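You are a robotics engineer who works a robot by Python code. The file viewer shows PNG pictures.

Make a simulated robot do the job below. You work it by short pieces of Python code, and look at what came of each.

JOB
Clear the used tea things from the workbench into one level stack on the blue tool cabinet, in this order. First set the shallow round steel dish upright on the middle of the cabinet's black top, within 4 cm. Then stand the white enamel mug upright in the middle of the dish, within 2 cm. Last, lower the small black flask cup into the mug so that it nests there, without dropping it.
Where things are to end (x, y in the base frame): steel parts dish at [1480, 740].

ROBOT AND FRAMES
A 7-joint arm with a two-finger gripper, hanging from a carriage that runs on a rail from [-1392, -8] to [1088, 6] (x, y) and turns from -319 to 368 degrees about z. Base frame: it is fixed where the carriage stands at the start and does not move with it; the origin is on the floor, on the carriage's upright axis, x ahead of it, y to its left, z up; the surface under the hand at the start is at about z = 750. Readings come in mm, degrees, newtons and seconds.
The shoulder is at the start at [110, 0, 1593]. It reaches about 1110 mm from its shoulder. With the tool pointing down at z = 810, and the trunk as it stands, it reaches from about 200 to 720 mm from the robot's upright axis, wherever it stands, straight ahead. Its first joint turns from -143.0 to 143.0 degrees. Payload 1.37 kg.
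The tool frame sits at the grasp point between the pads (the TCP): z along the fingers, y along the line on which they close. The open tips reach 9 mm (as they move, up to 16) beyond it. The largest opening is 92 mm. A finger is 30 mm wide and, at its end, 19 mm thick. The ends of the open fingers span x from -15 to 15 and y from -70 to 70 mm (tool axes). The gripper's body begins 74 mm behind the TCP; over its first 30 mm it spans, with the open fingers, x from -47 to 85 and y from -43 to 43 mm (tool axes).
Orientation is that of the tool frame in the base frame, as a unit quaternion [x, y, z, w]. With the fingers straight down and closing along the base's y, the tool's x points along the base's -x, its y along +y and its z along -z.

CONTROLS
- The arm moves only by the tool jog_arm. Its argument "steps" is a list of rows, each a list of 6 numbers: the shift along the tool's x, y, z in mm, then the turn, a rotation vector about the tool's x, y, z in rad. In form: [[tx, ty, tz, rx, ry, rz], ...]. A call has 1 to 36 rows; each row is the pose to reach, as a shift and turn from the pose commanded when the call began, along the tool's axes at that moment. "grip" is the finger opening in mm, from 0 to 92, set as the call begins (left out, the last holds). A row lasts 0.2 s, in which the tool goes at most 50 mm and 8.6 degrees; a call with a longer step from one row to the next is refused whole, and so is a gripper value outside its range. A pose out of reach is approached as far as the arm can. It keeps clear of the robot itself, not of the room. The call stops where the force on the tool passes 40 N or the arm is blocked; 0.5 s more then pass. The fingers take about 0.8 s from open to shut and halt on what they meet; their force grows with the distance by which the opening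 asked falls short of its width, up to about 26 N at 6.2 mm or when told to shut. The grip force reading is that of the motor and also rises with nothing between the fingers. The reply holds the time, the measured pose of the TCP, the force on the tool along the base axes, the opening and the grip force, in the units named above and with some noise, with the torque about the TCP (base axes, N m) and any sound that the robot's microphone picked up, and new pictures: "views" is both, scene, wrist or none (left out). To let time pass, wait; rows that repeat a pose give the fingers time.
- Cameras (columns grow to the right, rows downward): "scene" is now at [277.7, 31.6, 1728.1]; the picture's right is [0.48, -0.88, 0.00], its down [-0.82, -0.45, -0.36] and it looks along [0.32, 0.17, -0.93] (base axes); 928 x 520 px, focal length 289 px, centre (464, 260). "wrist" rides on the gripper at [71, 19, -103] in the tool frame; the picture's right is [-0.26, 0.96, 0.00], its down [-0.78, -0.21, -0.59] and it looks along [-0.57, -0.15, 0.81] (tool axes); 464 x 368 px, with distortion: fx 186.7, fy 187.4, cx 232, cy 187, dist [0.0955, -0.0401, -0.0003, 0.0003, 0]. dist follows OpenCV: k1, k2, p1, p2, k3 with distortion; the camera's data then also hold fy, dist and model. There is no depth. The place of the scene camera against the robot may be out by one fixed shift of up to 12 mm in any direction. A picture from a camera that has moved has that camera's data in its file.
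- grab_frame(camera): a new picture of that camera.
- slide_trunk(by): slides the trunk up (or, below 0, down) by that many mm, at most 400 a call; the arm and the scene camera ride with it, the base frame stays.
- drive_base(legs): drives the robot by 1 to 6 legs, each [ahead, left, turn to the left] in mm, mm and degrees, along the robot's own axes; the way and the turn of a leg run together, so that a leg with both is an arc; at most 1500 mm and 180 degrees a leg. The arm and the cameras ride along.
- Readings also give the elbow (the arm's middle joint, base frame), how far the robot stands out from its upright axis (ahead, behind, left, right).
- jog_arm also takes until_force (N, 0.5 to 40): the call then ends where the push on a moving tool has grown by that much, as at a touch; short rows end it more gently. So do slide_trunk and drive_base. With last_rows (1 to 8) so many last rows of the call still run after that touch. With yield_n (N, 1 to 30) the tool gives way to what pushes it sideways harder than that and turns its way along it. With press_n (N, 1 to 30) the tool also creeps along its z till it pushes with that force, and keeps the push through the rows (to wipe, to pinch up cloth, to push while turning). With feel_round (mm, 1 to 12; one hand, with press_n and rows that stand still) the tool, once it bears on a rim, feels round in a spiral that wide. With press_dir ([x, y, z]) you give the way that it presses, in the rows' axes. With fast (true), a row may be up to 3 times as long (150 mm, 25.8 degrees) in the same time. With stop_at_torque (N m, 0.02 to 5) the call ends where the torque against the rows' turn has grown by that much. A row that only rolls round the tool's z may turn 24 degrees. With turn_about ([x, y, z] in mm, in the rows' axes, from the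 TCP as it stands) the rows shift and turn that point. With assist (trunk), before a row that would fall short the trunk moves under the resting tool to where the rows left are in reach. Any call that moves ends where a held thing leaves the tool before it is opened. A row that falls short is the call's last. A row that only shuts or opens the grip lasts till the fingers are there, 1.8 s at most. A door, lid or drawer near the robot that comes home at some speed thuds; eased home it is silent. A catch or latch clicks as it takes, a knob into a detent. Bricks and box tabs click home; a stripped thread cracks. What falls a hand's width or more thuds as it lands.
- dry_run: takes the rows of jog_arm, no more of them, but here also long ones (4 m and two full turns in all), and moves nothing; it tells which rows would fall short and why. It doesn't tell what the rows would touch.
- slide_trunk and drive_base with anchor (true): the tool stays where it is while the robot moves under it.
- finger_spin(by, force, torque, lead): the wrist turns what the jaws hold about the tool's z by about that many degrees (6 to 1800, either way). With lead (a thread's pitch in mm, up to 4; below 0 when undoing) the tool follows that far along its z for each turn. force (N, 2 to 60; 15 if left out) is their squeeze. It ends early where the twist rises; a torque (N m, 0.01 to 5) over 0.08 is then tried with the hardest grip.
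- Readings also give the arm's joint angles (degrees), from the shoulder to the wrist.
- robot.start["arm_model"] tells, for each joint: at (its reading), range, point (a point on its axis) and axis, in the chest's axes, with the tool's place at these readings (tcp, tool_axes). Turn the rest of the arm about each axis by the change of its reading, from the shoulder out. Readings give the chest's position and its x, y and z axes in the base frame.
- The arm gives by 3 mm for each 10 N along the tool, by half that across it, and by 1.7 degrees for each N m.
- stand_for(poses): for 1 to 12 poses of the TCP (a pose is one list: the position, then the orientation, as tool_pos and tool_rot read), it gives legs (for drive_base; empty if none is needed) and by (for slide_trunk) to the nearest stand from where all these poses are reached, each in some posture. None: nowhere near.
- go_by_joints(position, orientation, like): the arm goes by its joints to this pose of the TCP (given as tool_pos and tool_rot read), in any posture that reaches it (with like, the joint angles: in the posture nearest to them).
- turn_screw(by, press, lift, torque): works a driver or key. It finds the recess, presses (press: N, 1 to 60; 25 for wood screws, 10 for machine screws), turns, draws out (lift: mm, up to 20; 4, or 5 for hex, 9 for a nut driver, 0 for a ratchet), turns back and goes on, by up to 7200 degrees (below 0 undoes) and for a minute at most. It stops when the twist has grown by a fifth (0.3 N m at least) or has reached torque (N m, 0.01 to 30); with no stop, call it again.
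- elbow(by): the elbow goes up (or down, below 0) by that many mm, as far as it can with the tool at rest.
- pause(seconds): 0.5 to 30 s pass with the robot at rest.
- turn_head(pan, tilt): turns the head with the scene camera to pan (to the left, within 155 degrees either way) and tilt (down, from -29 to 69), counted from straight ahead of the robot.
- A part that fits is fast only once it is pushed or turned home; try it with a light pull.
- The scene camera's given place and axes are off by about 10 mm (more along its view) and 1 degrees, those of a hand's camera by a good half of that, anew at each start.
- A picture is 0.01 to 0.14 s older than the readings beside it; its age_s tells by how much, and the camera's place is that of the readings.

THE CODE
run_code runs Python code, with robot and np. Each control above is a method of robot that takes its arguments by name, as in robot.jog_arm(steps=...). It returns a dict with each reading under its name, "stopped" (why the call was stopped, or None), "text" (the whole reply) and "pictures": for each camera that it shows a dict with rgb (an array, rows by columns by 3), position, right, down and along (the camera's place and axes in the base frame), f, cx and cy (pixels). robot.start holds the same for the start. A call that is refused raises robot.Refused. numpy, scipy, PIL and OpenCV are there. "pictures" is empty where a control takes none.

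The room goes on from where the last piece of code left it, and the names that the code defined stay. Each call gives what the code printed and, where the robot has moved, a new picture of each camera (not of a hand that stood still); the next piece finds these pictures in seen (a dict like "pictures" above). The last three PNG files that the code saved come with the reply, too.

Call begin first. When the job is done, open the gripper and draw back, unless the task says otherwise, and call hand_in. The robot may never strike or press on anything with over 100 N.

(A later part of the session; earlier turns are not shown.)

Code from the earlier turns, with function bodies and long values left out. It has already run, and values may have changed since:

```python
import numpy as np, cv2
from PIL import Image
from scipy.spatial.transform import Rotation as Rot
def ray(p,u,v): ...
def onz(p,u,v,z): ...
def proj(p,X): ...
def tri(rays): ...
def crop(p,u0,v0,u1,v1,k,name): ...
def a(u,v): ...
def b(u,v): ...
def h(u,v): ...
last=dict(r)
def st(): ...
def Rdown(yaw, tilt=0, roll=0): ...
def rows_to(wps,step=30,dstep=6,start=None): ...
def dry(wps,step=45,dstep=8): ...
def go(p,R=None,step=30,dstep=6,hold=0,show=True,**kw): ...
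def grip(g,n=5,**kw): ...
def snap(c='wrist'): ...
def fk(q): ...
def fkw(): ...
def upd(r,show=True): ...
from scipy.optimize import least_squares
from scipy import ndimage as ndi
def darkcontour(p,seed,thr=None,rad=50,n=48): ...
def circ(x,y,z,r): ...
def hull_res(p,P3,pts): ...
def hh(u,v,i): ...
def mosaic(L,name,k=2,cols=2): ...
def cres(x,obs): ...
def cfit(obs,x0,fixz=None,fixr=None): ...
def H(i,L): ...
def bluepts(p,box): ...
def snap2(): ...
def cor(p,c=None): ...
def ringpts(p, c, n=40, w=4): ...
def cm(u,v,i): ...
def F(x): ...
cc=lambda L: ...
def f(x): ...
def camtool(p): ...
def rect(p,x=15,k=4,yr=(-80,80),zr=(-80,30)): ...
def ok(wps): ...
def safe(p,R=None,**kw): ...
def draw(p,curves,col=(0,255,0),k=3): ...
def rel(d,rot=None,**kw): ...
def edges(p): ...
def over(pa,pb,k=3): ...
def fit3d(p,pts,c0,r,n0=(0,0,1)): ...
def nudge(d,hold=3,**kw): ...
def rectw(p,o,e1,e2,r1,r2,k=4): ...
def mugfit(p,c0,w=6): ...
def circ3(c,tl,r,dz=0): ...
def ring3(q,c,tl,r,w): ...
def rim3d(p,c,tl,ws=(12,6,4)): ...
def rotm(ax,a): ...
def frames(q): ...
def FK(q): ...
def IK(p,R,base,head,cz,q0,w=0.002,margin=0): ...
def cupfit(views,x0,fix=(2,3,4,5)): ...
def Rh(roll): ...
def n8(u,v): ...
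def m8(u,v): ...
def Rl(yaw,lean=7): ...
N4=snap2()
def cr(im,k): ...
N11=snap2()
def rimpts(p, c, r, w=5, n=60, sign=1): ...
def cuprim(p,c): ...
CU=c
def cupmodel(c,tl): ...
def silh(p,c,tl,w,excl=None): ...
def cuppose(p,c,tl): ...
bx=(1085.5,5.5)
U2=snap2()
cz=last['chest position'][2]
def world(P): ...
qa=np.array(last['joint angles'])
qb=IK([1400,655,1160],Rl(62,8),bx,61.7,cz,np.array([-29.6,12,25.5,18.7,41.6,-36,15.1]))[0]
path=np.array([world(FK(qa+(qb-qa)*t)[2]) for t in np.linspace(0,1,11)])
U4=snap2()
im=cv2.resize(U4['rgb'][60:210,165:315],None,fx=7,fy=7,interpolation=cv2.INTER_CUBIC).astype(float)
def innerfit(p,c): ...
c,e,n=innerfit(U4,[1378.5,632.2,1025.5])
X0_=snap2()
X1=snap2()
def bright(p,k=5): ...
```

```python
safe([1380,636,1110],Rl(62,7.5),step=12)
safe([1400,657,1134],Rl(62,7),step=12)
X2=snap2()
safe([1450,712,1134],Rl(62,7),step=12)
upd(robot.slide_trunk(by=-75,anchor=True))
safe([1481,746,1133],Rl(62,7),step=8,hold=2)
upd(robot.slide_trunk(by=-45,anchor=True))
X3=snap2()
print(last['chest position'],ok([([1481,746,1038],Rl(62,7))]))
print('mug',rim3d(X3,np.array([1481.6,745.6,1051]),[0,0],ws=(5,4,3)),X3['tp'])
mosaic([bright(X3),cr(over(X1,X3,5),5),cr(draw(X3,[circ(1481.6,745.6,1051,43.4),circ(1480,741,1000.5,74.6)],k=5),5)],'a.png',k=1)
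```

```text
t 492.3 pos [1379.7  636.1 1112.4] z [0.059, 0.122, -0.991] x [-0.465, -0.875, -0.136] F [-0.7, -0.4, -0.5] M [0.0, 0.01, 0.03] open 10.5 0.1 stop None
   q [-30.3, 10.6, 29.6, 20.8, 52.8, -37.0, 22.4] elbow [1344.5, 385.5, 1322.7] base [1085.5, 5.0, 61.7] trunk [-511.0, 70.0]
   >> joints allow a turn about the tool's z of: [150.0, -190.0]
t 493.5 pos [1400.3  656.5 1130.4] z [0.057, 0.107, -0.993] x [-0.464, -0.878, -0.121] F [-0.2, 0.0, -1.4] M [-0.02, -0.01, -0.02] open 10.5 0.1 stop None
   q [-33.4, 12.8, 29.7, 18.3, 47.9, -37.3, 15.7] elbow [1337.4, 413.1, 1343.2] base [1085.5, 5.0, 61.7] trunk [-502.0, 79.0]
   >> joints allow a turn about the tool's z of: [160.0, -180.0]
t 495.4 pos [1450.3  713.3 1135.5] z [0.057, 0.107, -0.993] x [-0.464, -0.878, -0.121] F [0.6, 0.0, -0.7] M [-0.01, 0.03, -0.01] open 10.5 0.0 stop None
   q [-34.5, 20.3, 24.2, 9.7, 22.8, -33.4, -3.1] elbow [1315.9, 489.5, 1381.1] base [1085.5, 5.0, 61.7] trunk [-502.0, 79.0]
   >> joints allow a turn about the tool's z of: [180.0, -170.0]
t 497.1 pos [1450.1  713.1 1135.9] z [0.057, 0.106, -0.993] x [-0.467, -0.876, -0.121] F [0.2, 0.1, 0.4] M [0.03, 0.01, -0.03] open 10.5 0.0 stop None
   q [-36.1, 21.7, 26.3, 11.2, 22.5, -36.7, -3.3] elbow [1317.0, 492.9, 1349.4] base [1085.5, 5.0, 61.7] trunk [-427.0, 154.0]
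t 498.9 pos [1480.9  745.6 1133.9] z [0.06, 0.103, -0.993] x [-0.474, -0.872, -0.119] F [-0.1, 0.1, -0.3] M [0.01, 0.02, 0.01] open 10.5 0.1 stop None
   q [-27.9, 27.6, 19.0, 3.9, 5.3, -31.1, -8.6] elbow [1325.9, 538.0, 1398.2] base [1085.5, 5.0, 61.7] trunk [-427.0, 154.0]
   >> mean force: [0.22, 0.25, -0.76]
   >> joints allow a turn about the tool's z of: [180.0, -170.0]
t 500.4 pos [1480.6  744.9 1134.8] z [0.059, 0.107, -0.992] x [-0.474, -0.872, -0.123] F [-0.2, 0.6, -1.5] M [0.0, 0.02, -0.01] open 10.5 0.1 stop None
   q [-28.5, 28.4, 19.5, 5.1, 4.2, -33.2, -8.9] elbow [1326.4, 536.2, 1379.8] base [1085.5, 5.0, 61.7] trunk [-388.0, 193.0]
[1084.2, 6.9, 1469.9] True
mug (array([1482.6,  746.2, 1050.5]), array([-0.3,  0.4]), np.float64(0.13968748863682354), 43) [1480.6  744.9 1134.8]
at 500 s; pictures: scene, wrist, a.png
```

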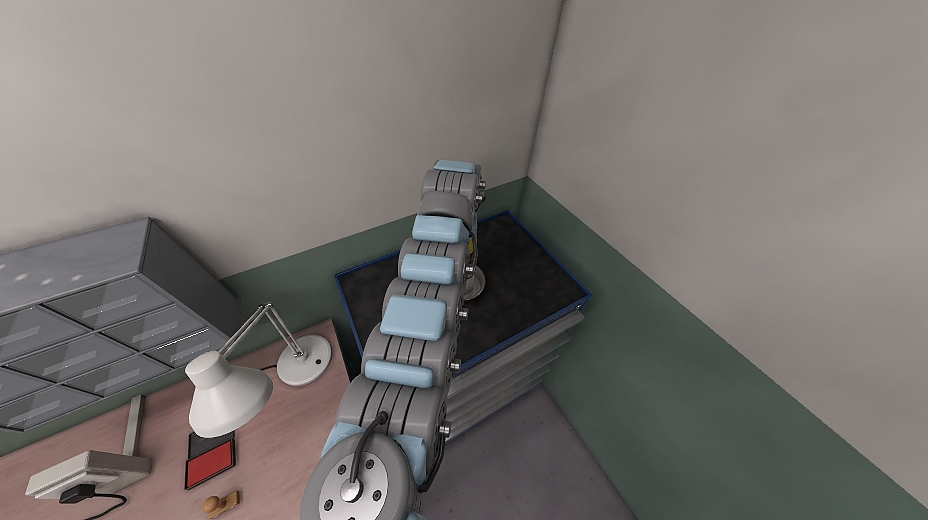

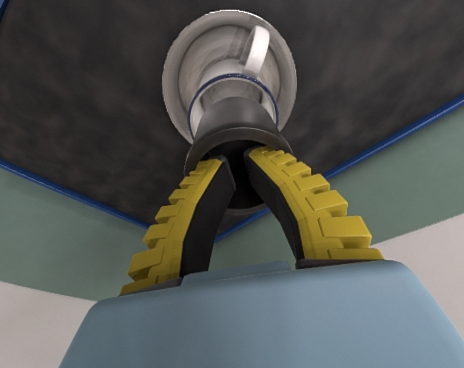

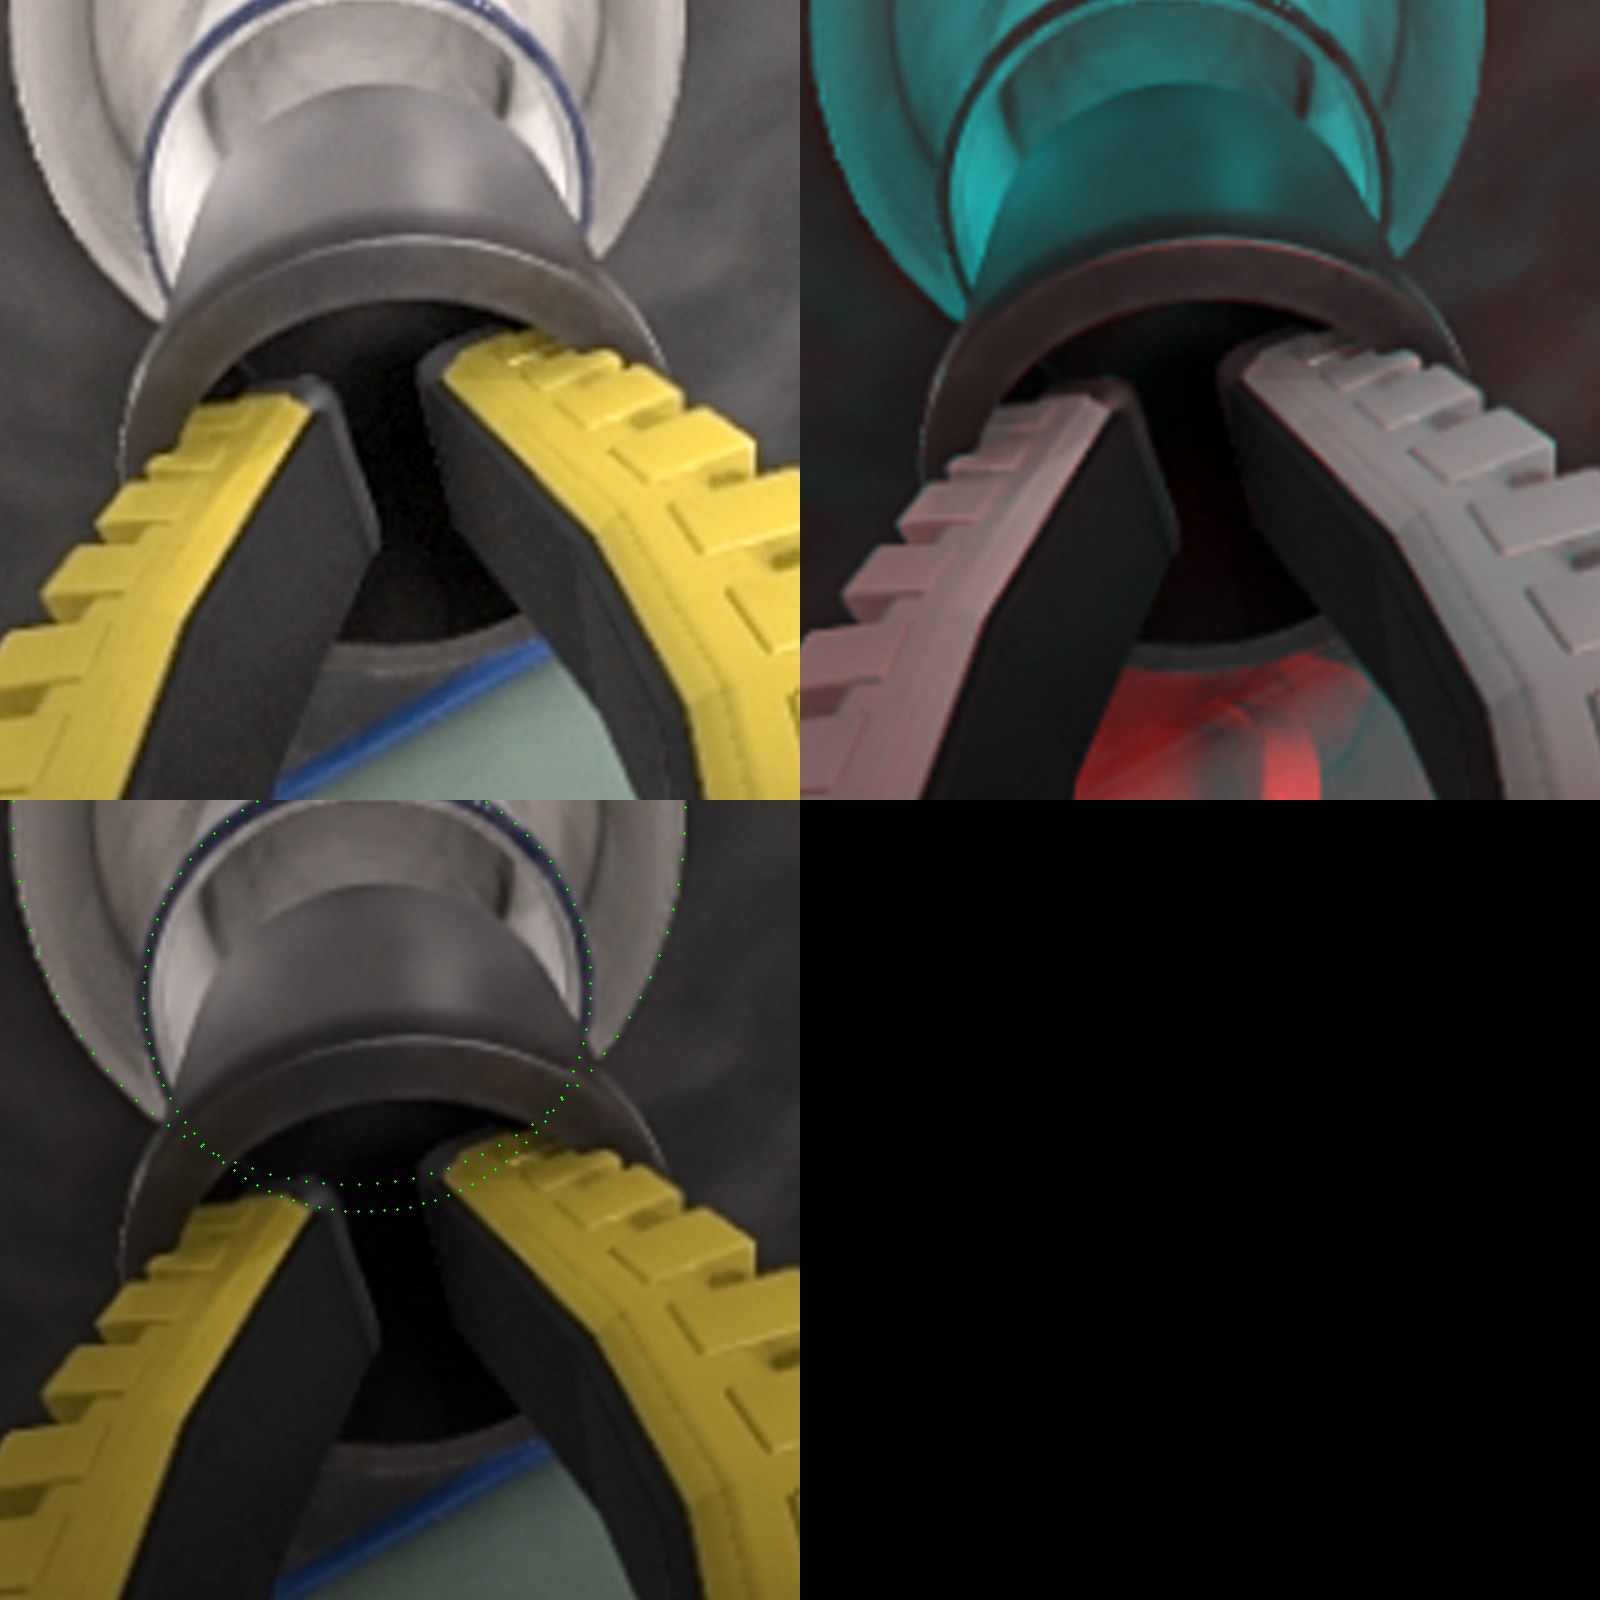

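```python
def c5(L): return [(160+(u+.5)/5-.5,80+(v+.5)/5-.5) for u,v in L]
inn=c5([(390,300),(300,320),(240,355),(480,313),(520,328),(350,644),(400,647),(470,637),(520,615)])
out_=c5([(400,237),(300,255),(220,296),(170,342),(125,420),(500,250),(560,273),(645,335),(390,672)])
bs=c5([(380,85),(300,102),(240,142),(450,95),(500,122),(203,205),(556,200)])
def heldfit(p,inn,out_,bs):
    q=cor(p)
    def f(x):
        n=Rot.from_rotvec(np.radians([x[3],x[4],0])).apply([0,0,1]);res=[]
        for L,r_ in ((inn,30.1),(out_,36.5)):
            for u,v in L:
                o,d=ray(q,u,v);t=(x[:3]-o)@n/(d@n);res.append(np.linalg.norm(o+t*d-x[:3])-r_)
        return np.array(res+list(hull_res(q,cupmodel(x[:3],x[3:]),bs)))
    def J(x):
        f0=f(x);return np.stack([(f(x+0.1*e)-f0)/0.1 for e in np.eye(5)],1)
    o=least_squares(f,np.r_[p['tp']+[0,0,-3],0,0],jac=J,loss='soft_l1',f_scale=0.5)
    return o.x,np.sqrt(np.mean(o.fun**2))
x,e=heldfit(X3,inn,out_,bs);print(x,x[:3]-X3['tp'],e)
print('base centre',circ3(x[:3],x[3:],1,-65.5).mean(0))
HC=X3['tR'].inv().apply(x[:3]-X3['tp']);HN=X3['tR'].inv().apply(Rot.from_rotvec(np.radians([x[3],x[4],0])).apply([0,0,1]));print(HC,HN.round(3).tolist())
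```

```text
[1480.   745.8 1133.1    0.4   -0.5] [-0.6  0.9 -1.7] 0.43824185537467747
base centre [1480.6  746.2 1067.6]
[-0.3  0.9  1.7] [-0.113, 0.004, -0.994]
at 500 s; pictures: none, as the robot has not moved
```

```python
def offs(p):
    c,tl,e,n=rim3d(p,np.array([1481.8,745.8,1051]),[0,0],ws=(5,4,3))
    q=cor(p);pts=ring3(q,c,tl,43.4,3);m,e2=cfit([(q,pts)],[c[0],c[1],1050.7,43.4],fixz=1050.7,fixr=43.4)
    cup=p['tp']+p['tR'].apply(HC)
    print('   mug',c,m[:2],e2,n,'cup rim',cup,'need',m[:2]-cup[:2]);return m[:2]-cup[:2]
rel([2,0,-12],step=3,until_force=2.5,hold=2)
X4=snap2();d=offs(X4)
r=rel([*np.clip(d*0.8,-2,2),-22],step=2.5,until_force=2.5,hold=2)
X5=snap2();d=offs(X5)
if not r['stopped']:
    r=rel([*np.clip(d*0.8,-2,2),-22],step=2.5,until_force=2.5,hold=2)
X6=snap2();d=offs(X6)
def big(p,k=4): return cv2.resize(p['rgb'][30:240,140:340],None,fx=k,fy=k,interpolation=cv2.INTER_CUBIC)
mosaic([big(X5),big(X6)],'a.png',k=1)
```

```text
t 501.9 pos [1482.   744.5 1122.5] z [0.059, 0.105, -0.993] x [-0.474, -0.872, -0.12] F [0.2, -0.4, -0.3] M [-0.01, 0.01, 0.01] open 10.9 0.1 stop None
   q [-30.1, 29.9, 20.5, 2.4, 1.2, -30.9, -10.4] elbow [1326.1, 540.8, 1388.9] base [1085.5, 5.0, 61.7] trunk [-388.0, 193.0]
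   >> mean force: [0.08, -0.41, -0.63]
   >> joints allow a turn about the tool's z of: [180.0, -170.0]
   mug [1481.5  746.1 1050.1] [1481.6  746.3] 0.22 45 cup rim [1481.4  745.4 1120.8] need [0.2 0.9]
t 504.0 pos [1483.5  745.5 1108.2] z [0.059, 0.107, -0.992] x [-0.474, -0.872, -0.123] F [0.0, 0.7, -1.2] M [0.01, -0.03, 0.02] open 10.9 0.1 stop stopped in row 8: the force on the tool changed by as much as was asked; the commanded pose now lies on the row's line, as far along as the tool got
   q [-29.3, 29.7, 20.0, 2.0, 1.6, -30.1, -10.2] elbow [1325.8, 540.0, 1384.2] base [1085.5, 5.0, 61.7] trunk [-385.0, 196.0]
   >> joints allow a turn about the tool's z of: [180.0, -170.0]
   >> stopped in row 8: the force on the tool changed by as much as was asked; the commanded pose now lies on the row's line, as far along as the tool got
   mug [1484.   746.2 1048.7] [1484.3  746.5] 0.24 43 cup rim [1482.9  746.4 1106.5] need [1.3 0.1]
   mug [1484.   746.2 1048.6] [1484.2  746.5] 0.25 44 cup rim [1482.9  746.4 1106.5] need [1.3 0.1]
at 504 s; pictures: scene, wrist, a.png
```

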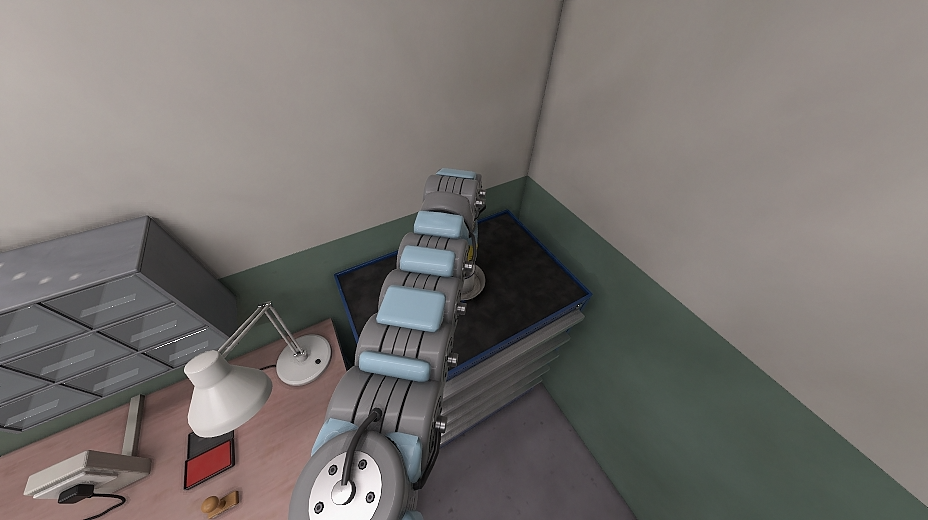

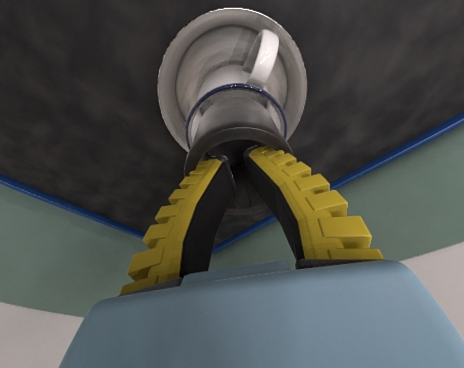

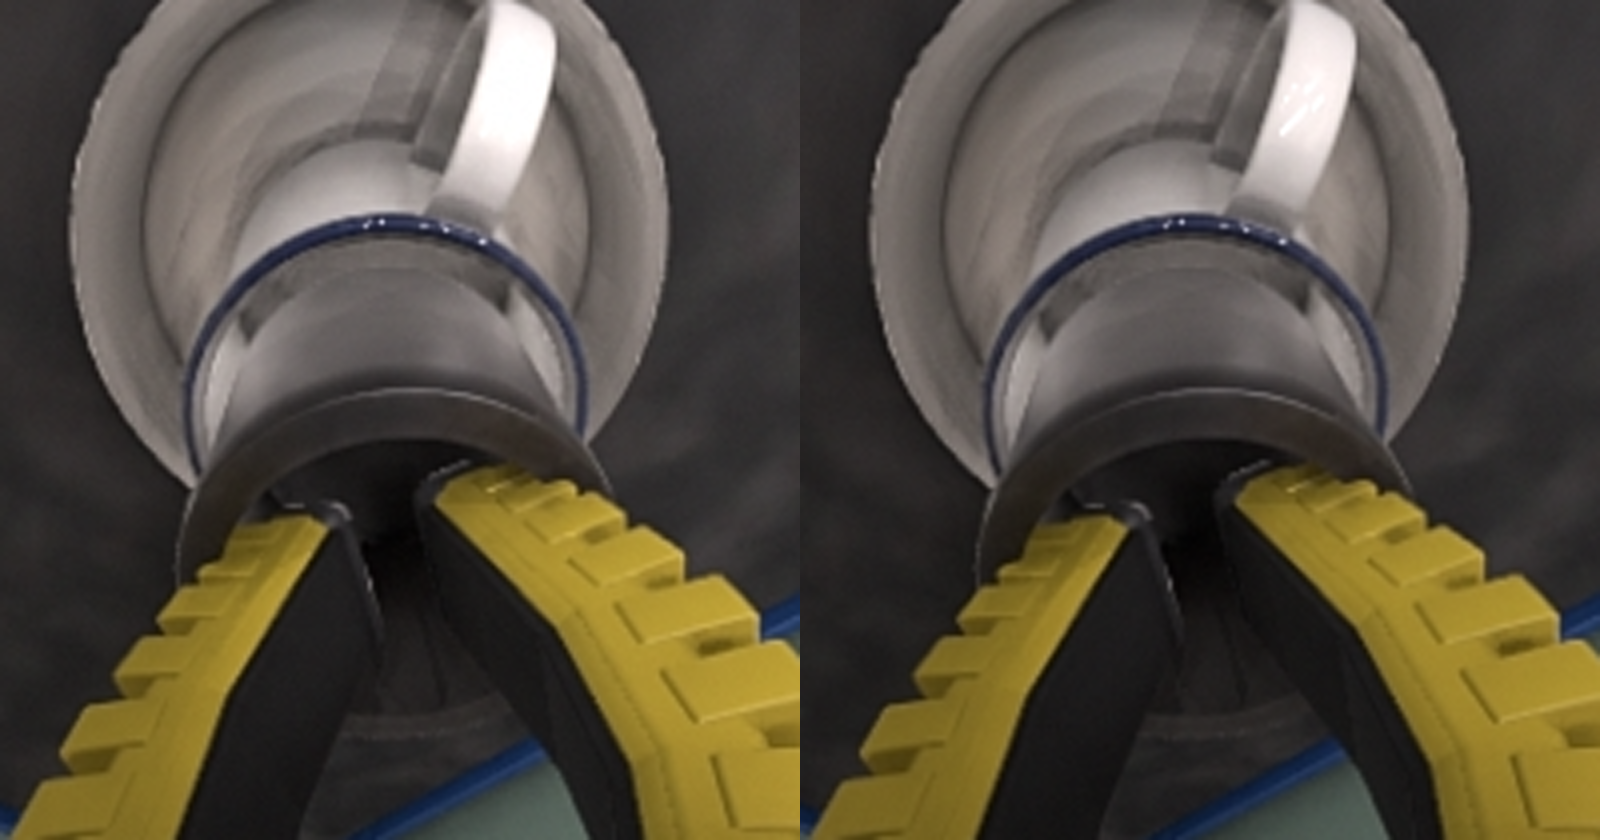

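```python
r=upd(robot.pause(seconds=1))
if abs(r['mean force'][2]+0.5)<0.6 and np.hypot(*r['mean force'][:2])<0.6:
    r=rel([0.8,0,-20],step=2.5,until_force=3,hold=3)
    X7=snap2();d=offs(X7)
    if not r['stopped']:
        r=rel([*np.clip(d*0.8,-2,2),-20],step=2.5,until_force=3,hold=3)
    X8=snap2();d=offs(X8)
    mosaic([big(X7),big(X8)],'a.png',k=1)
```

```text
t 505.0 pos [1483.4  745.5 1108.4] z [0.059, 0.107, -0.992] x [-0.474, -0.872, -0.123] F [-0.8, 0.4, -0.7] M [0.0, 0.01, 0.02] open 10.9 0.0 stop None
   q [-29.3, 29.7, 20.0, 2.0, 1.6, -30.1, -10.2] elbow [1325.8, 540.0, 1384.2] base [1085.5, 5.0, 61.7] trunk [-385.0, 196.0]
   >> mean force: [-0.02, 0.15, -0.57]
t 507.6 pos [1483.9  745.1 1087.4] z [0.059, 0.107, -0.992] x [-0.474, -0.872, -0.123] F [-0.5, -0.5, -0.7] M [-0.01, 0.02, 0.0] open 10.9 0.2 stop None
   q [-28.5, 29.4, 19.5, 1.5, 2.2, -29.2, -9.9] elbow [1328.1, 541.8, 1371.7] base [1085.5, 5.0, 61.7] trunk [-385.0, 196.0]
   >> mean force: [-0.11, 0.08, -0.68]
   >> joints allow a turn about the tool's z of: [180.0, -170.0]
   mug [1485.6  747.5 1050.2] [1486.   747.9] 0.25 43 cup rim [1483.3  746.  1085.7] need [2.6 2. ]
t 510.2 pos [1484.6  747.1 1067.2] z [0.059, 0.107, -0.992] x [-0.474, -0.872, -0.123] F [0.1, 0.1, -0.2] M [0.01, -0.01, -0.02] open 10.9 0.1 stop None
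   q [-25.9, 29.1, 17.7, 0.9, 2.5, -28.2, -9.1] elbow [1333.4, 540.9, 1361.1] base [1085.5, 5.0, 61.7] trunk [-385.0, 196.0]
   >> mean force: [0.41, 0.27, -0.44]
   >> joints allow a turn about the tool's z of: [180.0, -170.0]
   mug [1486.5  749.5 1050.2] [1486.7  749.8] 0.22 54 cup rim [1484.   748.  1065.5] need [2.7 1.8]
at 510 s; pictures: scene, wrist, a.png
```

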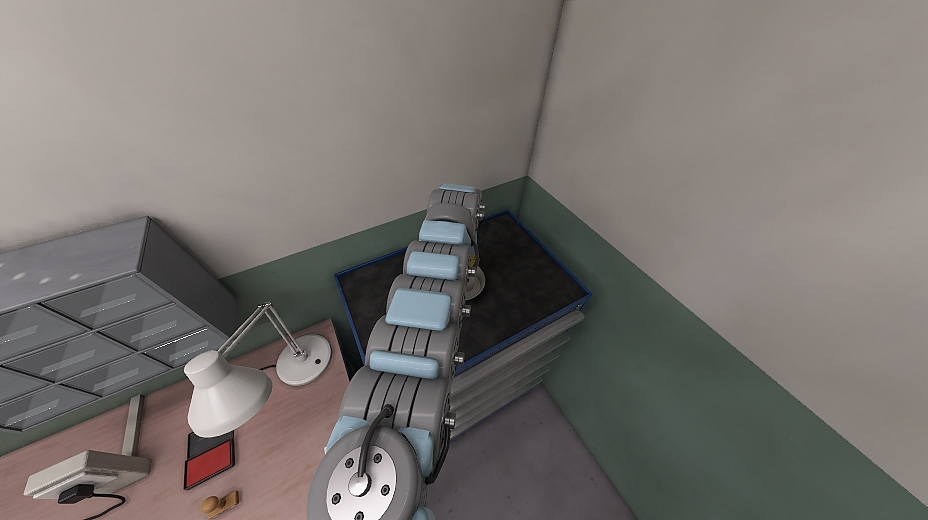

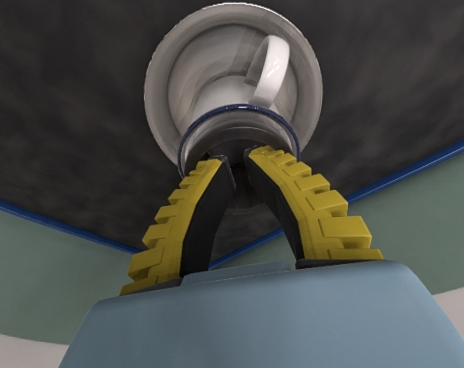

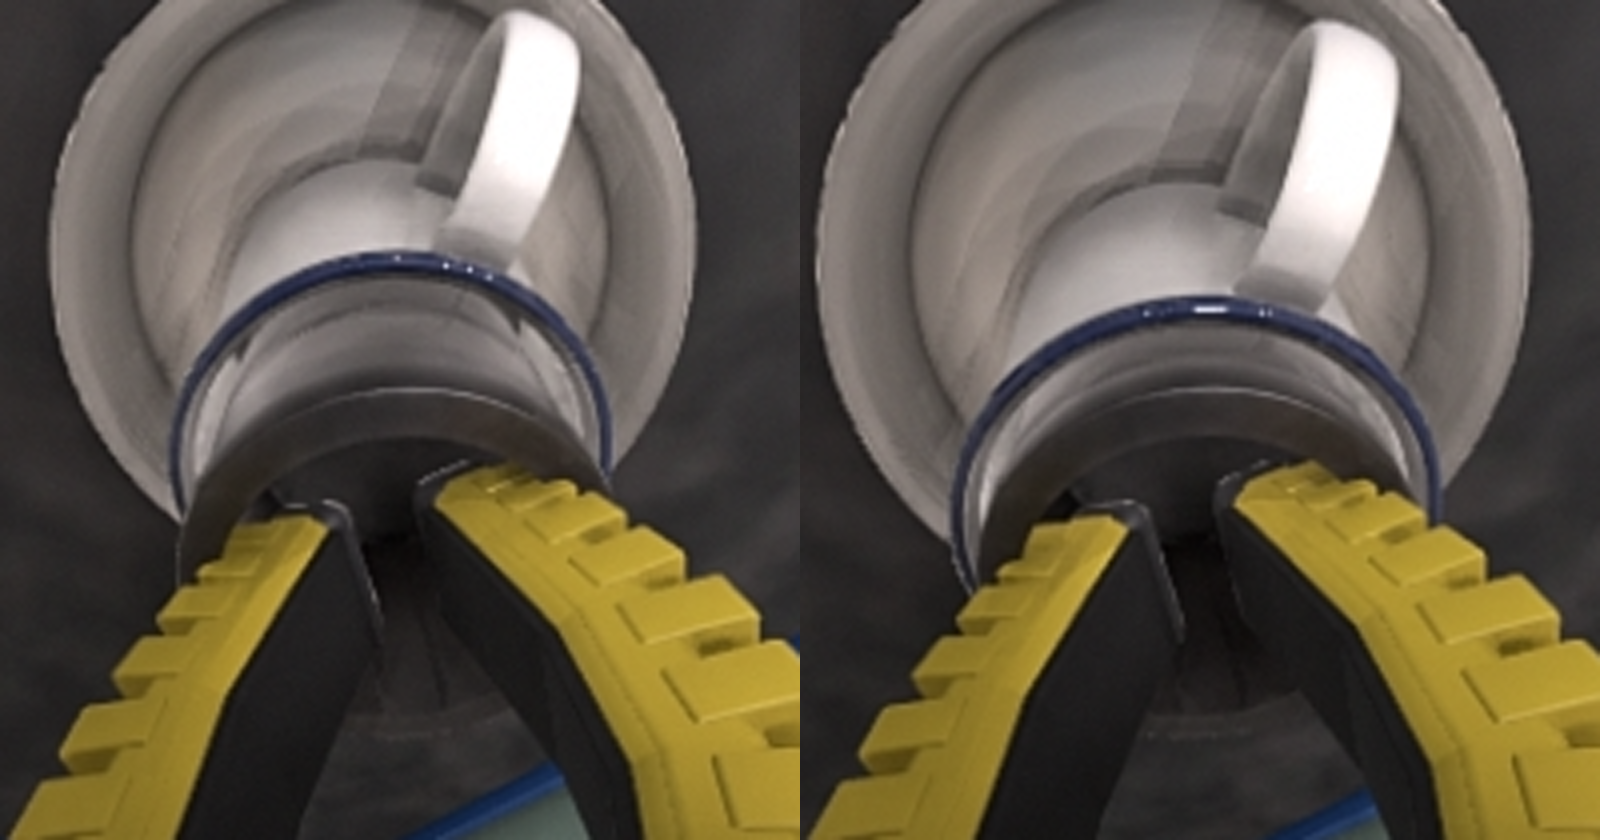

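```python
def dishfit(p,c=(1480,741,1000.5)):
    c=list(c)+[74.6]
    for w in (7,3):
        pts=rimpts(p,c,74.6,w,n=90,sign=-1)
        # keep points whose outside is the dark mat
        cen=pts.mean(0);keep=[]
        q=cor(p);cc_=proj(q,c[:3])[0]
        for u in pts:
            d=(u-cc_)/np.linalg.norm(u-cc_);o_=np.round(u+4*d).astype(int);i_=np.round(u-3*d).astype(int)
            if o_.min()<0: continue
            a_=p['rgb'][o_[1],o_[0]].astype(int);b_=p['rgb'][i_[1],i_[0]].astype(int)
            if a_.max()<85 and b_.min()>85 and u[1]<150: keep.append(u)
        c,e=cfit([(q,keep)],c,fixz=1000.5)
    return c,e,len(keep)
for nm,p in (('U2',U2),('X3',X3),('X4',X4),('X5',X5),('X7',X7),('X8',X8)):
    dsh,e,n=dishfit(p);c,tl,e2,n2=rim3d(p,np.array([1483,747,1051.]),[0,0],ws=(6,4,3))
    print(nm,'dish',dsh,e,n,'mug',c,tl,'mug-dish',c[:2]-dsh[:2],'tp',p['tp'])
mosaic([cr(over(X3,X8,5),5),bright(X8)],'a.png',k=1)
```

```text
U2 dish [1479.7  740.6 1000.5   75. ] 0.64 64 mug [1481.6  745.7 1051.2] [-1.1  1.4] mug-dish [1.9 5.2] tp [1482.6  746.2 1129.3]
X3 dish [1480.5  741.  1000.5   74.9] 0.26 63 mug [1482.7  746.2 1050.8] [ 0.2 -0.1] mug-dish [2.2 5.2] tp [1480.6  744.9 1134.8]
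X4 dish [1479.5  740.9 1000.5   74.9] 0.28 63 mug [1481.5  746.1 1050.1] [-1.7  1.2] mug-dish [1.9 5.2] tp [1482.   744.5 1122.5]
X5 dish [1480.3  739.7 1000.5   74.7] 0.22 62 mug [1484.   746.2 1048.8] [-2.9  3.2] mug-dish [3.7 6.5] tp [1483.5  745.5 1108.2]
X7 dish [1481.8  741.  1000.5   75.1] 0.22 58 mug [1485.6  747.5 1050.2] [-2.6  2.8] mug-dish [3.8 6.5] tp [1483.9  745.1 1087.4]
X8 dish [1480.8  740.5 1000.5   74.8] 0.17 52 mug [1486.5  749.4 1050. ] [-1.6  2.2] mug-dish [5.6 8.9] tp [1484.6  747.1 1067.2]
at 510 s; pictures: a.png
```

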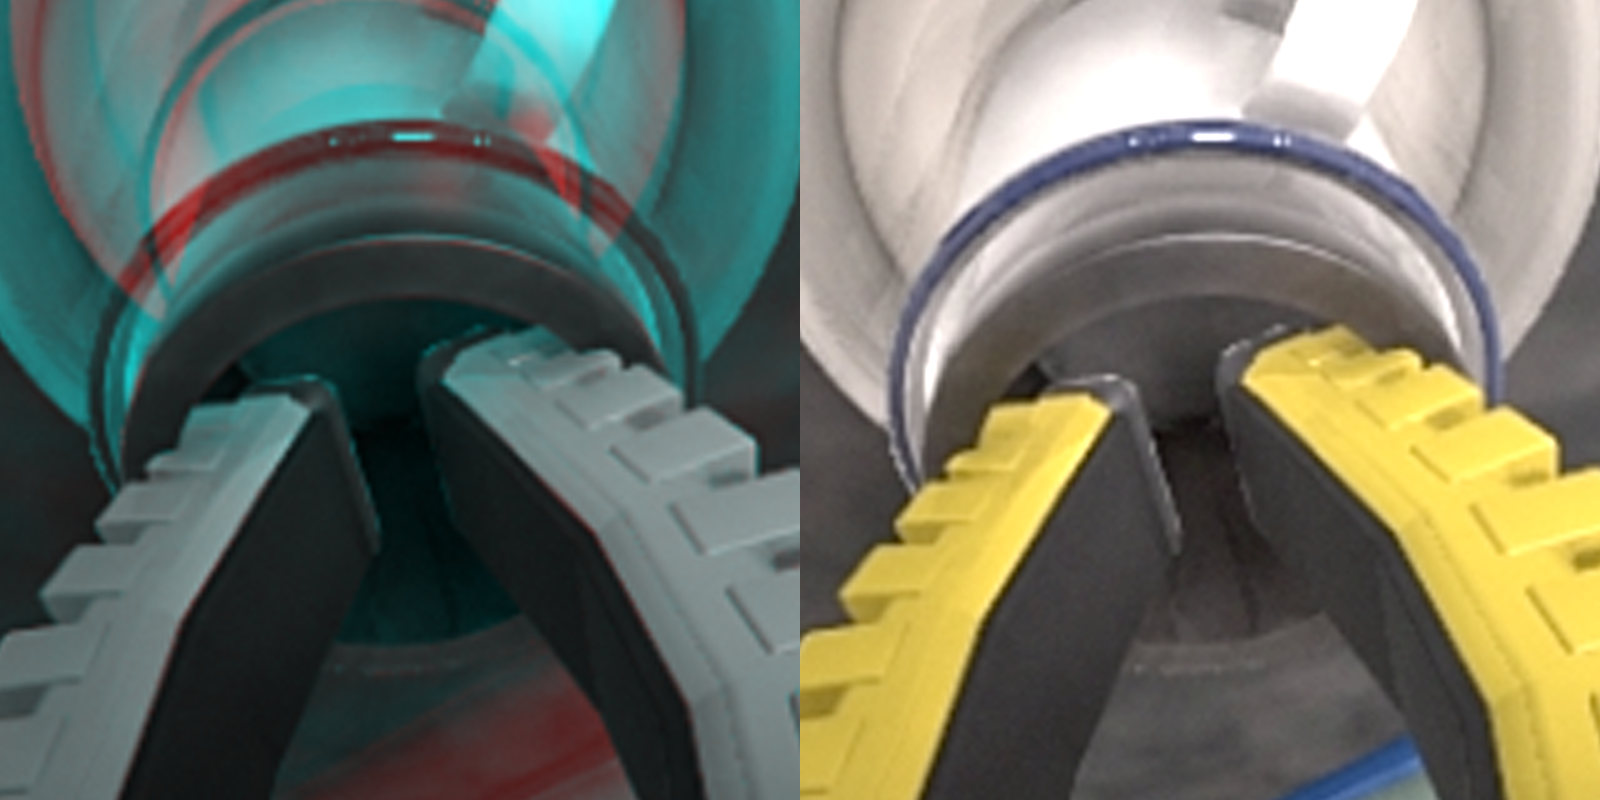

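```python
def rep(nm):
    p=snap2();dsh,e,n=dishfit(p);c,tl,e2,n2=rim3d(p,np.array([1485,748,1050.5]),[0,0],ws=(7,4,3))
    print('  ',nm,'mug',c,tl,'mug-dish',c[:2]-dsh[:2],'tp-dish',p['tp'][:2]-dsh[:2]);return p
r=rel([-0.5,-0.7,-9],step=1.2,until_force=3,hold=4);X9=rep('X9')
if not r['stopped']:
    r=rel([0,0,-8],step=1.0,until_force=3,hold=4)
X10=rep('X10')
mosaic([big(X9),big(X10)],'a.png',k=1)
```

```text
t 512.8 pos [1483.9  745.7 1059.2] z [0.059, 0.105, -0.993] x [-0.474, -0.872, -0.12] F [0.8, 0.5, -0.7] M [-0.03, 0.01, 0.02] open 11.2 0.1 stop None
   q [-25.7, 28.9, 17.5, 0.7, 2.8, -27.8, -9.0] elbow [1333.9, 543.1, 1353.5] base [1085.5, 5.0, 61.7] trunk [-385.0, 196.0]
   >> mean force: [0.14, -0.17, -0.25]
   >> joints allow a turn about the tool's z of: [180.0, -170.0]
   X9 mug [1483.9  748.7 1052.7] [2. 0.] mug-dish [4.8 8. ] tp-dish [4.8 5. ]
t 515.4 pos [1484.8  745.  1051.7] z [0.059, 0.105, -0.993] x [-0.474, -0.872, -0.12] F [-0.6, 0.3, -0.3] M [-0.02, 0.0, 0.0] open 11.2 0.1 stop None
   q [-25.2, 28.8, 17.2, 0.6, 3.0, -27.5, -8.9] elbow [1336.3, 544.8, 1354.0] base [1085.5, 5.0, 61.7] trunk [-385.0, 196.0]
   >> mean force: [-0.22, 0.35, -0.44]
   >> joints allow a turn about the tool's z of: [180.0, -170.0]
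   X10 mug [1484.   747.5 1050.1] [-0.2  0.6] mug-dish [4.7 7.3] tp-dish [5.5 4.8]
at 515 s; pictures: scene, wrist, a.png
```

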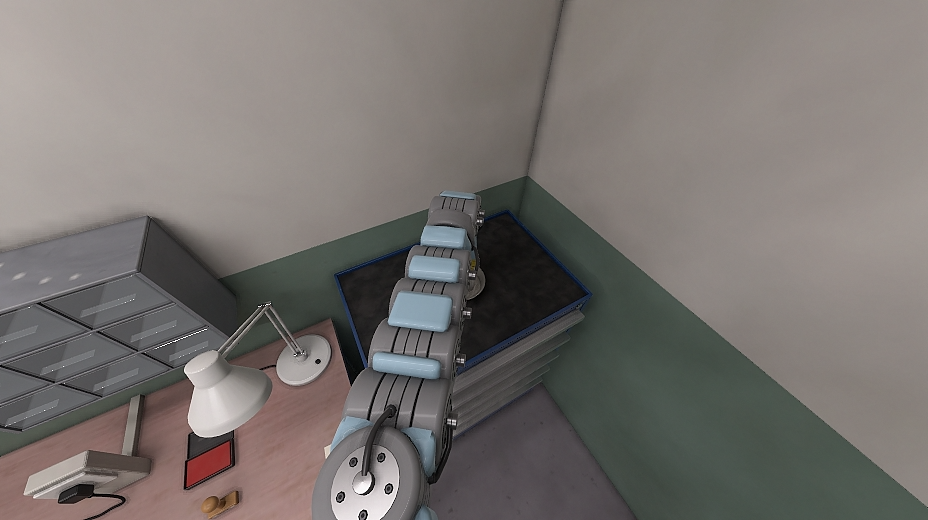

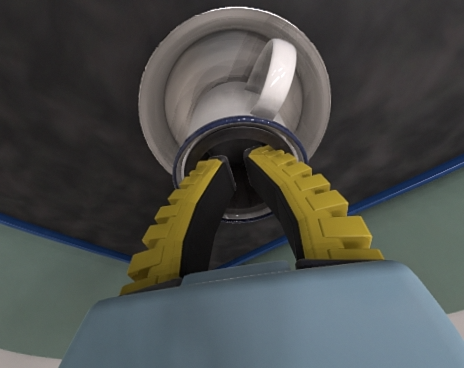

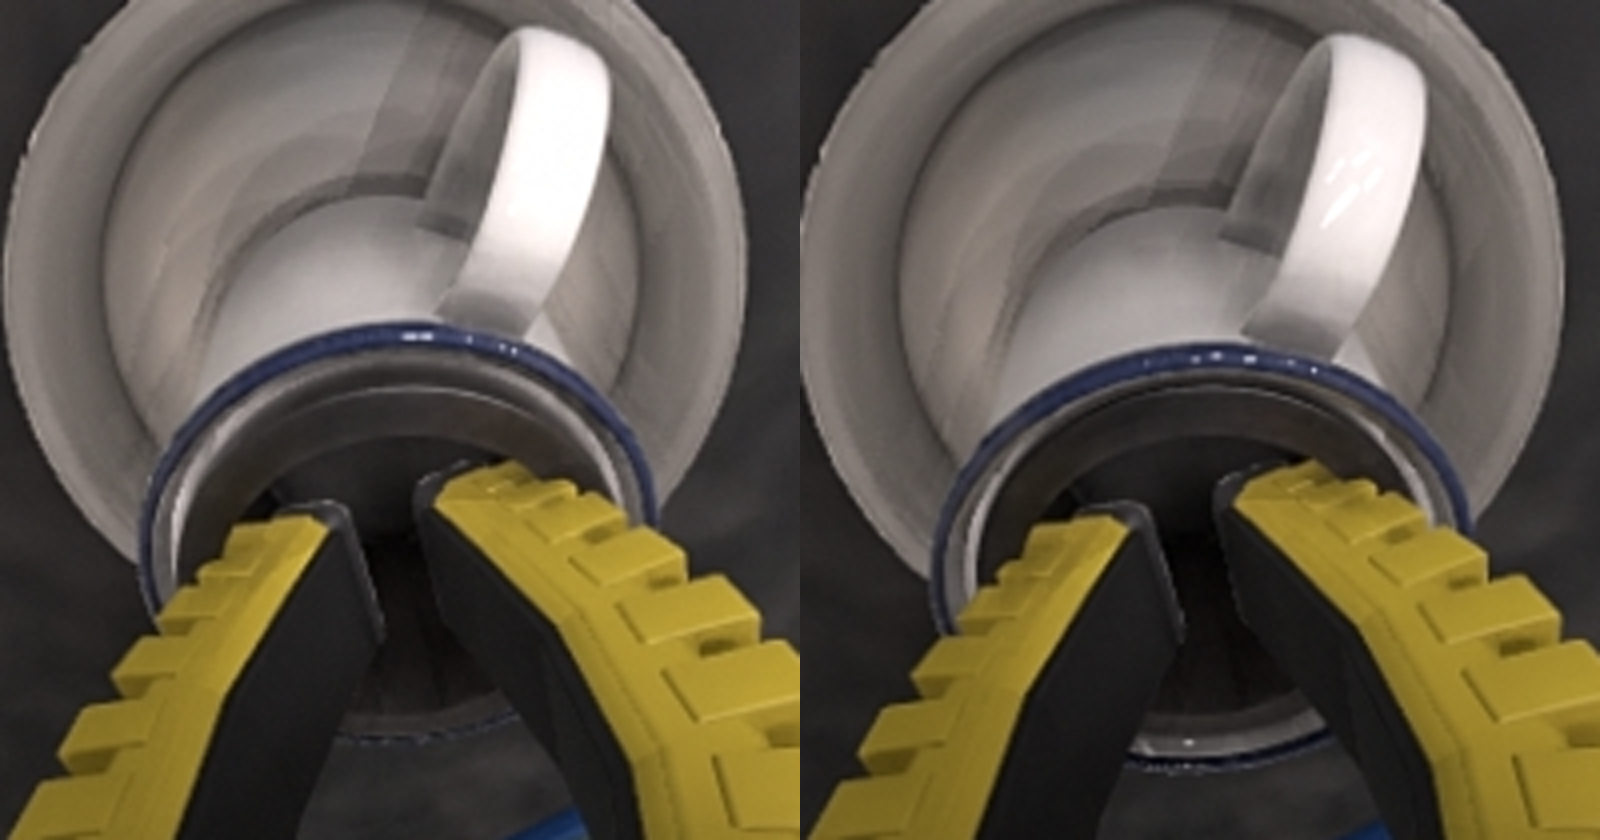

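```python
r=rel([0,0,-13],step=0.6,until_force=2.5)
upd(robot.pause(seconds=1.5))
X11=rep('X11')
mosaic([big(X11),cr(over(X10,X11,5),5)[:800,:800].repeat(1,0)[:800] if False else big(X10)],'a.png',k=1)
```

```text
t 518.4 pos [1486.   746.7 1045.5] z [0.059, 0.105, -0.993] x [-0.474, -0.872, -0.12] F [-0.1, 0.0, 0.9] M [-0.05, 0.04, 0.01] open 11.2 0.1 stop stopped in row 12: the force on the tool changed by as much as was asked; the commanded pose now lies on the row's line, as far along as the tool got
   q [-24.0, 28.6, 16.4, 0.5, 3.1, -27.3, -8.5] elbow [1335.9, 546.0, 1348.8] base [1085.5, 5.0, 61.7] trunk [-385.0, 196.0]
   >> joints allow a turn about the tool's z of: [180.0, -170.0]
   >> stopped in row 12: the force on the tool changed by as much as was asked; the commanded pose now lies on the row's line, as far along as the tool got
t 519.9 pos [1486.   746.7 1045.6] z [0.059, 0.105, -0.993] x [-0.474, -0.872, -0.12] F [-0.5, 0.2, -0.2] M [-0.04, -0.01, 0.01] open 11.2 0.1 stop None
   q [-24.0, 28.6, 16.4, 0.5, 3.1, -27.3, -8.5] elbow [1335.9, 546.0, 1348.8] base [1085.5, 5.0, 61.7] trunk [-385.0, 196.0]
   >> mean force: [0.26, 0.04, 0.45]
   X11 mug [1484.   749.7 1050.7] [-0.2 -0.5] mug-dish [4.9 7.9] tp-dish [6.9 4.9]
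at 520 s; pictures: scene, wrist, a.png
```

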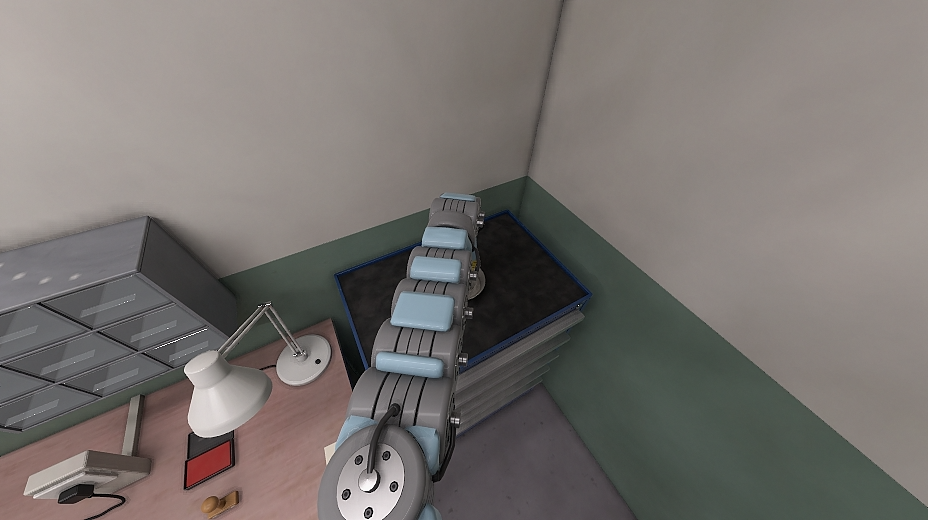

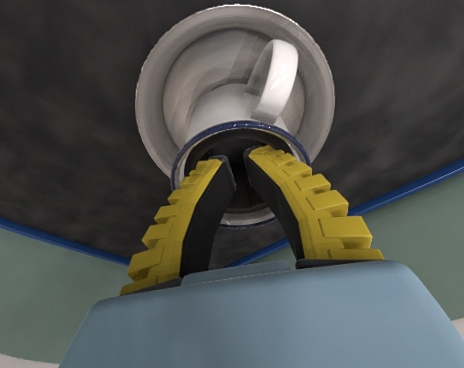

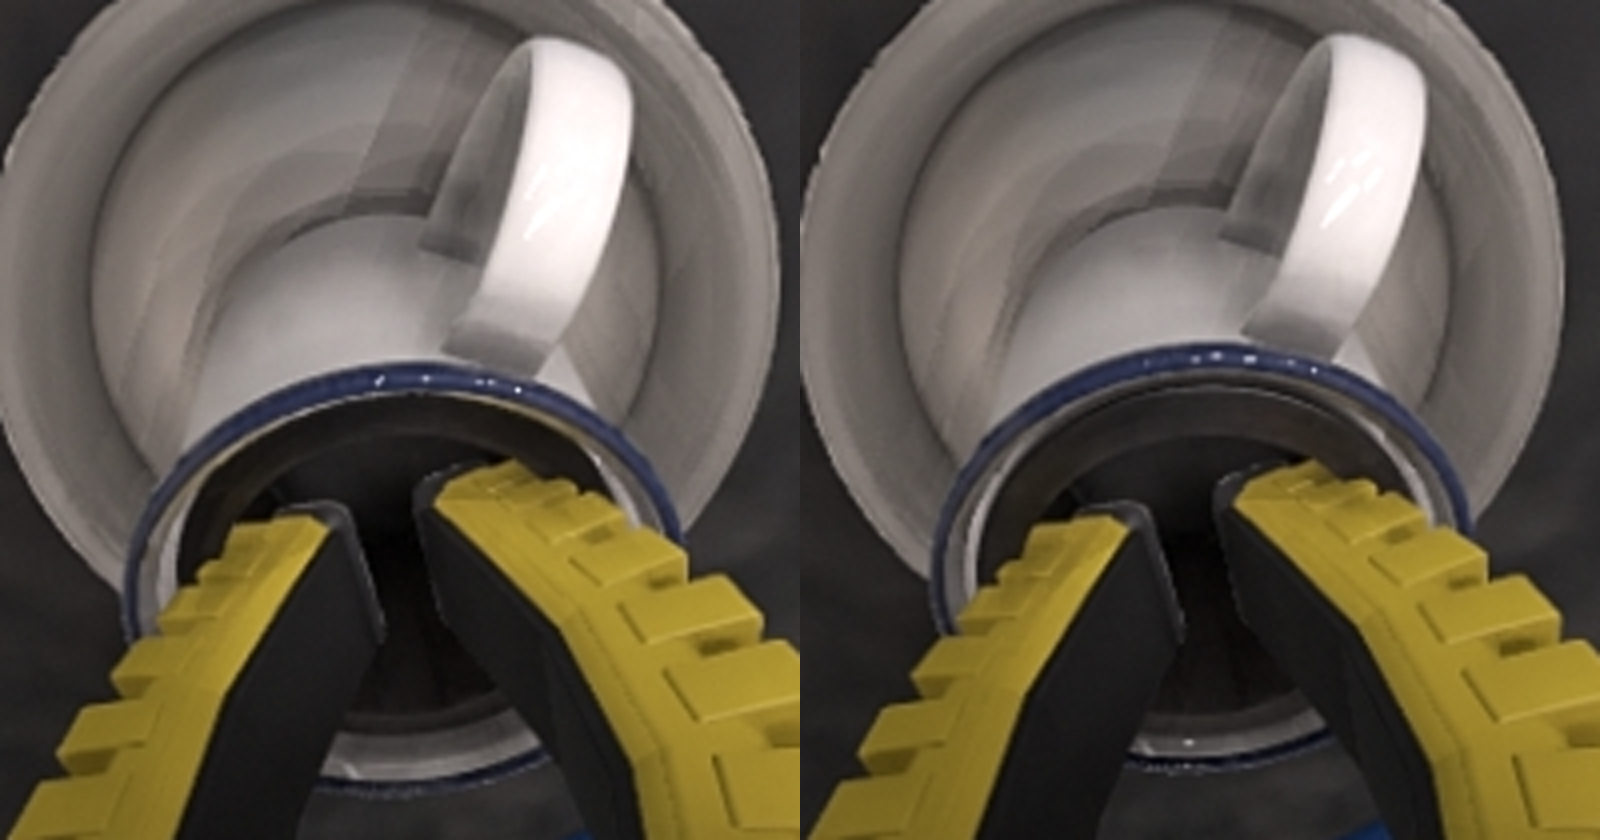

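```python
grip(0,n=3)
X12=snap2()
upd(robot.slide_trunk(by=20,until_force=4))
X13=snap2()
upd(robot.slide_trunk(by=55))
grip(70,n=4)
X14=rep('X14')
mosaic([big(X12),big(X13),big(X14)],'a.png',k=0.8,cols=3)
```

```text
t 520.8 pos [1483.6  747.6 1044.8] z [0.058, 0.105, -0.993] x [-0.468, -0.876, -0.12] F [0.1, -0.1, 0.7] M [-0.04, -0.04, 0.01] open 0.0 17.0 stop None
   q [-24.0, 28.6, 16.4, 0.5, 3.2, -27.3, -9.0] elbow [1337.2, 541.4, 1348.7] base [1085.5, 5.0, 61.7] trunk [-385.0, 196.0]
   >> mean force: [0.28, 0.18, -0.31]
   >> joints allow a turn about the tool's z of: [180.0, -170.0]
t 522.9 pos [1484.9  746.1 1064.8] z [0.058, 0.105, -0.993] x [-0.468, -0.876, -0.12] F [-0.6, -0.4, -0.2] M [0.01, -0.01, 0.01] open 0.0 17.4 stop None
   q [-24.2, 28.7, 16.5, 0.4, 3.0, -27.3, -9.1] elbow [1335.3, 542.6, 1370.0] base [1085.5, 5.0, 61.7] trunk [-405.0, 176.0]
t 524.2 pos [1483.9  747.5 1120.3] z [0.058, 0.105, -0.993] x [-0.468, -0.876, -0.12] F [-1.4, -0.4, 0.4] M [-0.01, 0.02, -0.01] open 0.0 17.0 stop None
   q [-23.9, 28.7, 16.4, 0.5, 3.1, -27.4, -9.0] elbow [1342.7, 543.0, 1423.7] base [1085.5, 5.0, 61.7] trunk [-460.0, 121.0]
t 525.5 pos [1483.7  747.4 1120.5] z [0.056, 0.104, -0.993] x [-0.467, -0.877, -0.118] F [0.9, -0.3, 0.0] M [0.01, -0.02, 0.01] open 70.5 1.2 stop None
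   q [-24.0, 28.7, 16.4, 0.6, 3.1, -27.4, -9.0] elbow [1342.7, 543.0, 1423.7] base [1085.5, 5.0, 61.7] trunk [-460.0, 121.0]
   >> mean force: [-0.09, -0.11, 0.05]
   >> joints allow a turn about the tool's z of: [180.0, -170.0]
   X14 mug [1486.   748.2 1050.4] [-0.4  1.1] mug-dish [4.9 7.8] tp-dish [2.6 7.1]
at 526 s; pictures: scene, wrist, a.png
```

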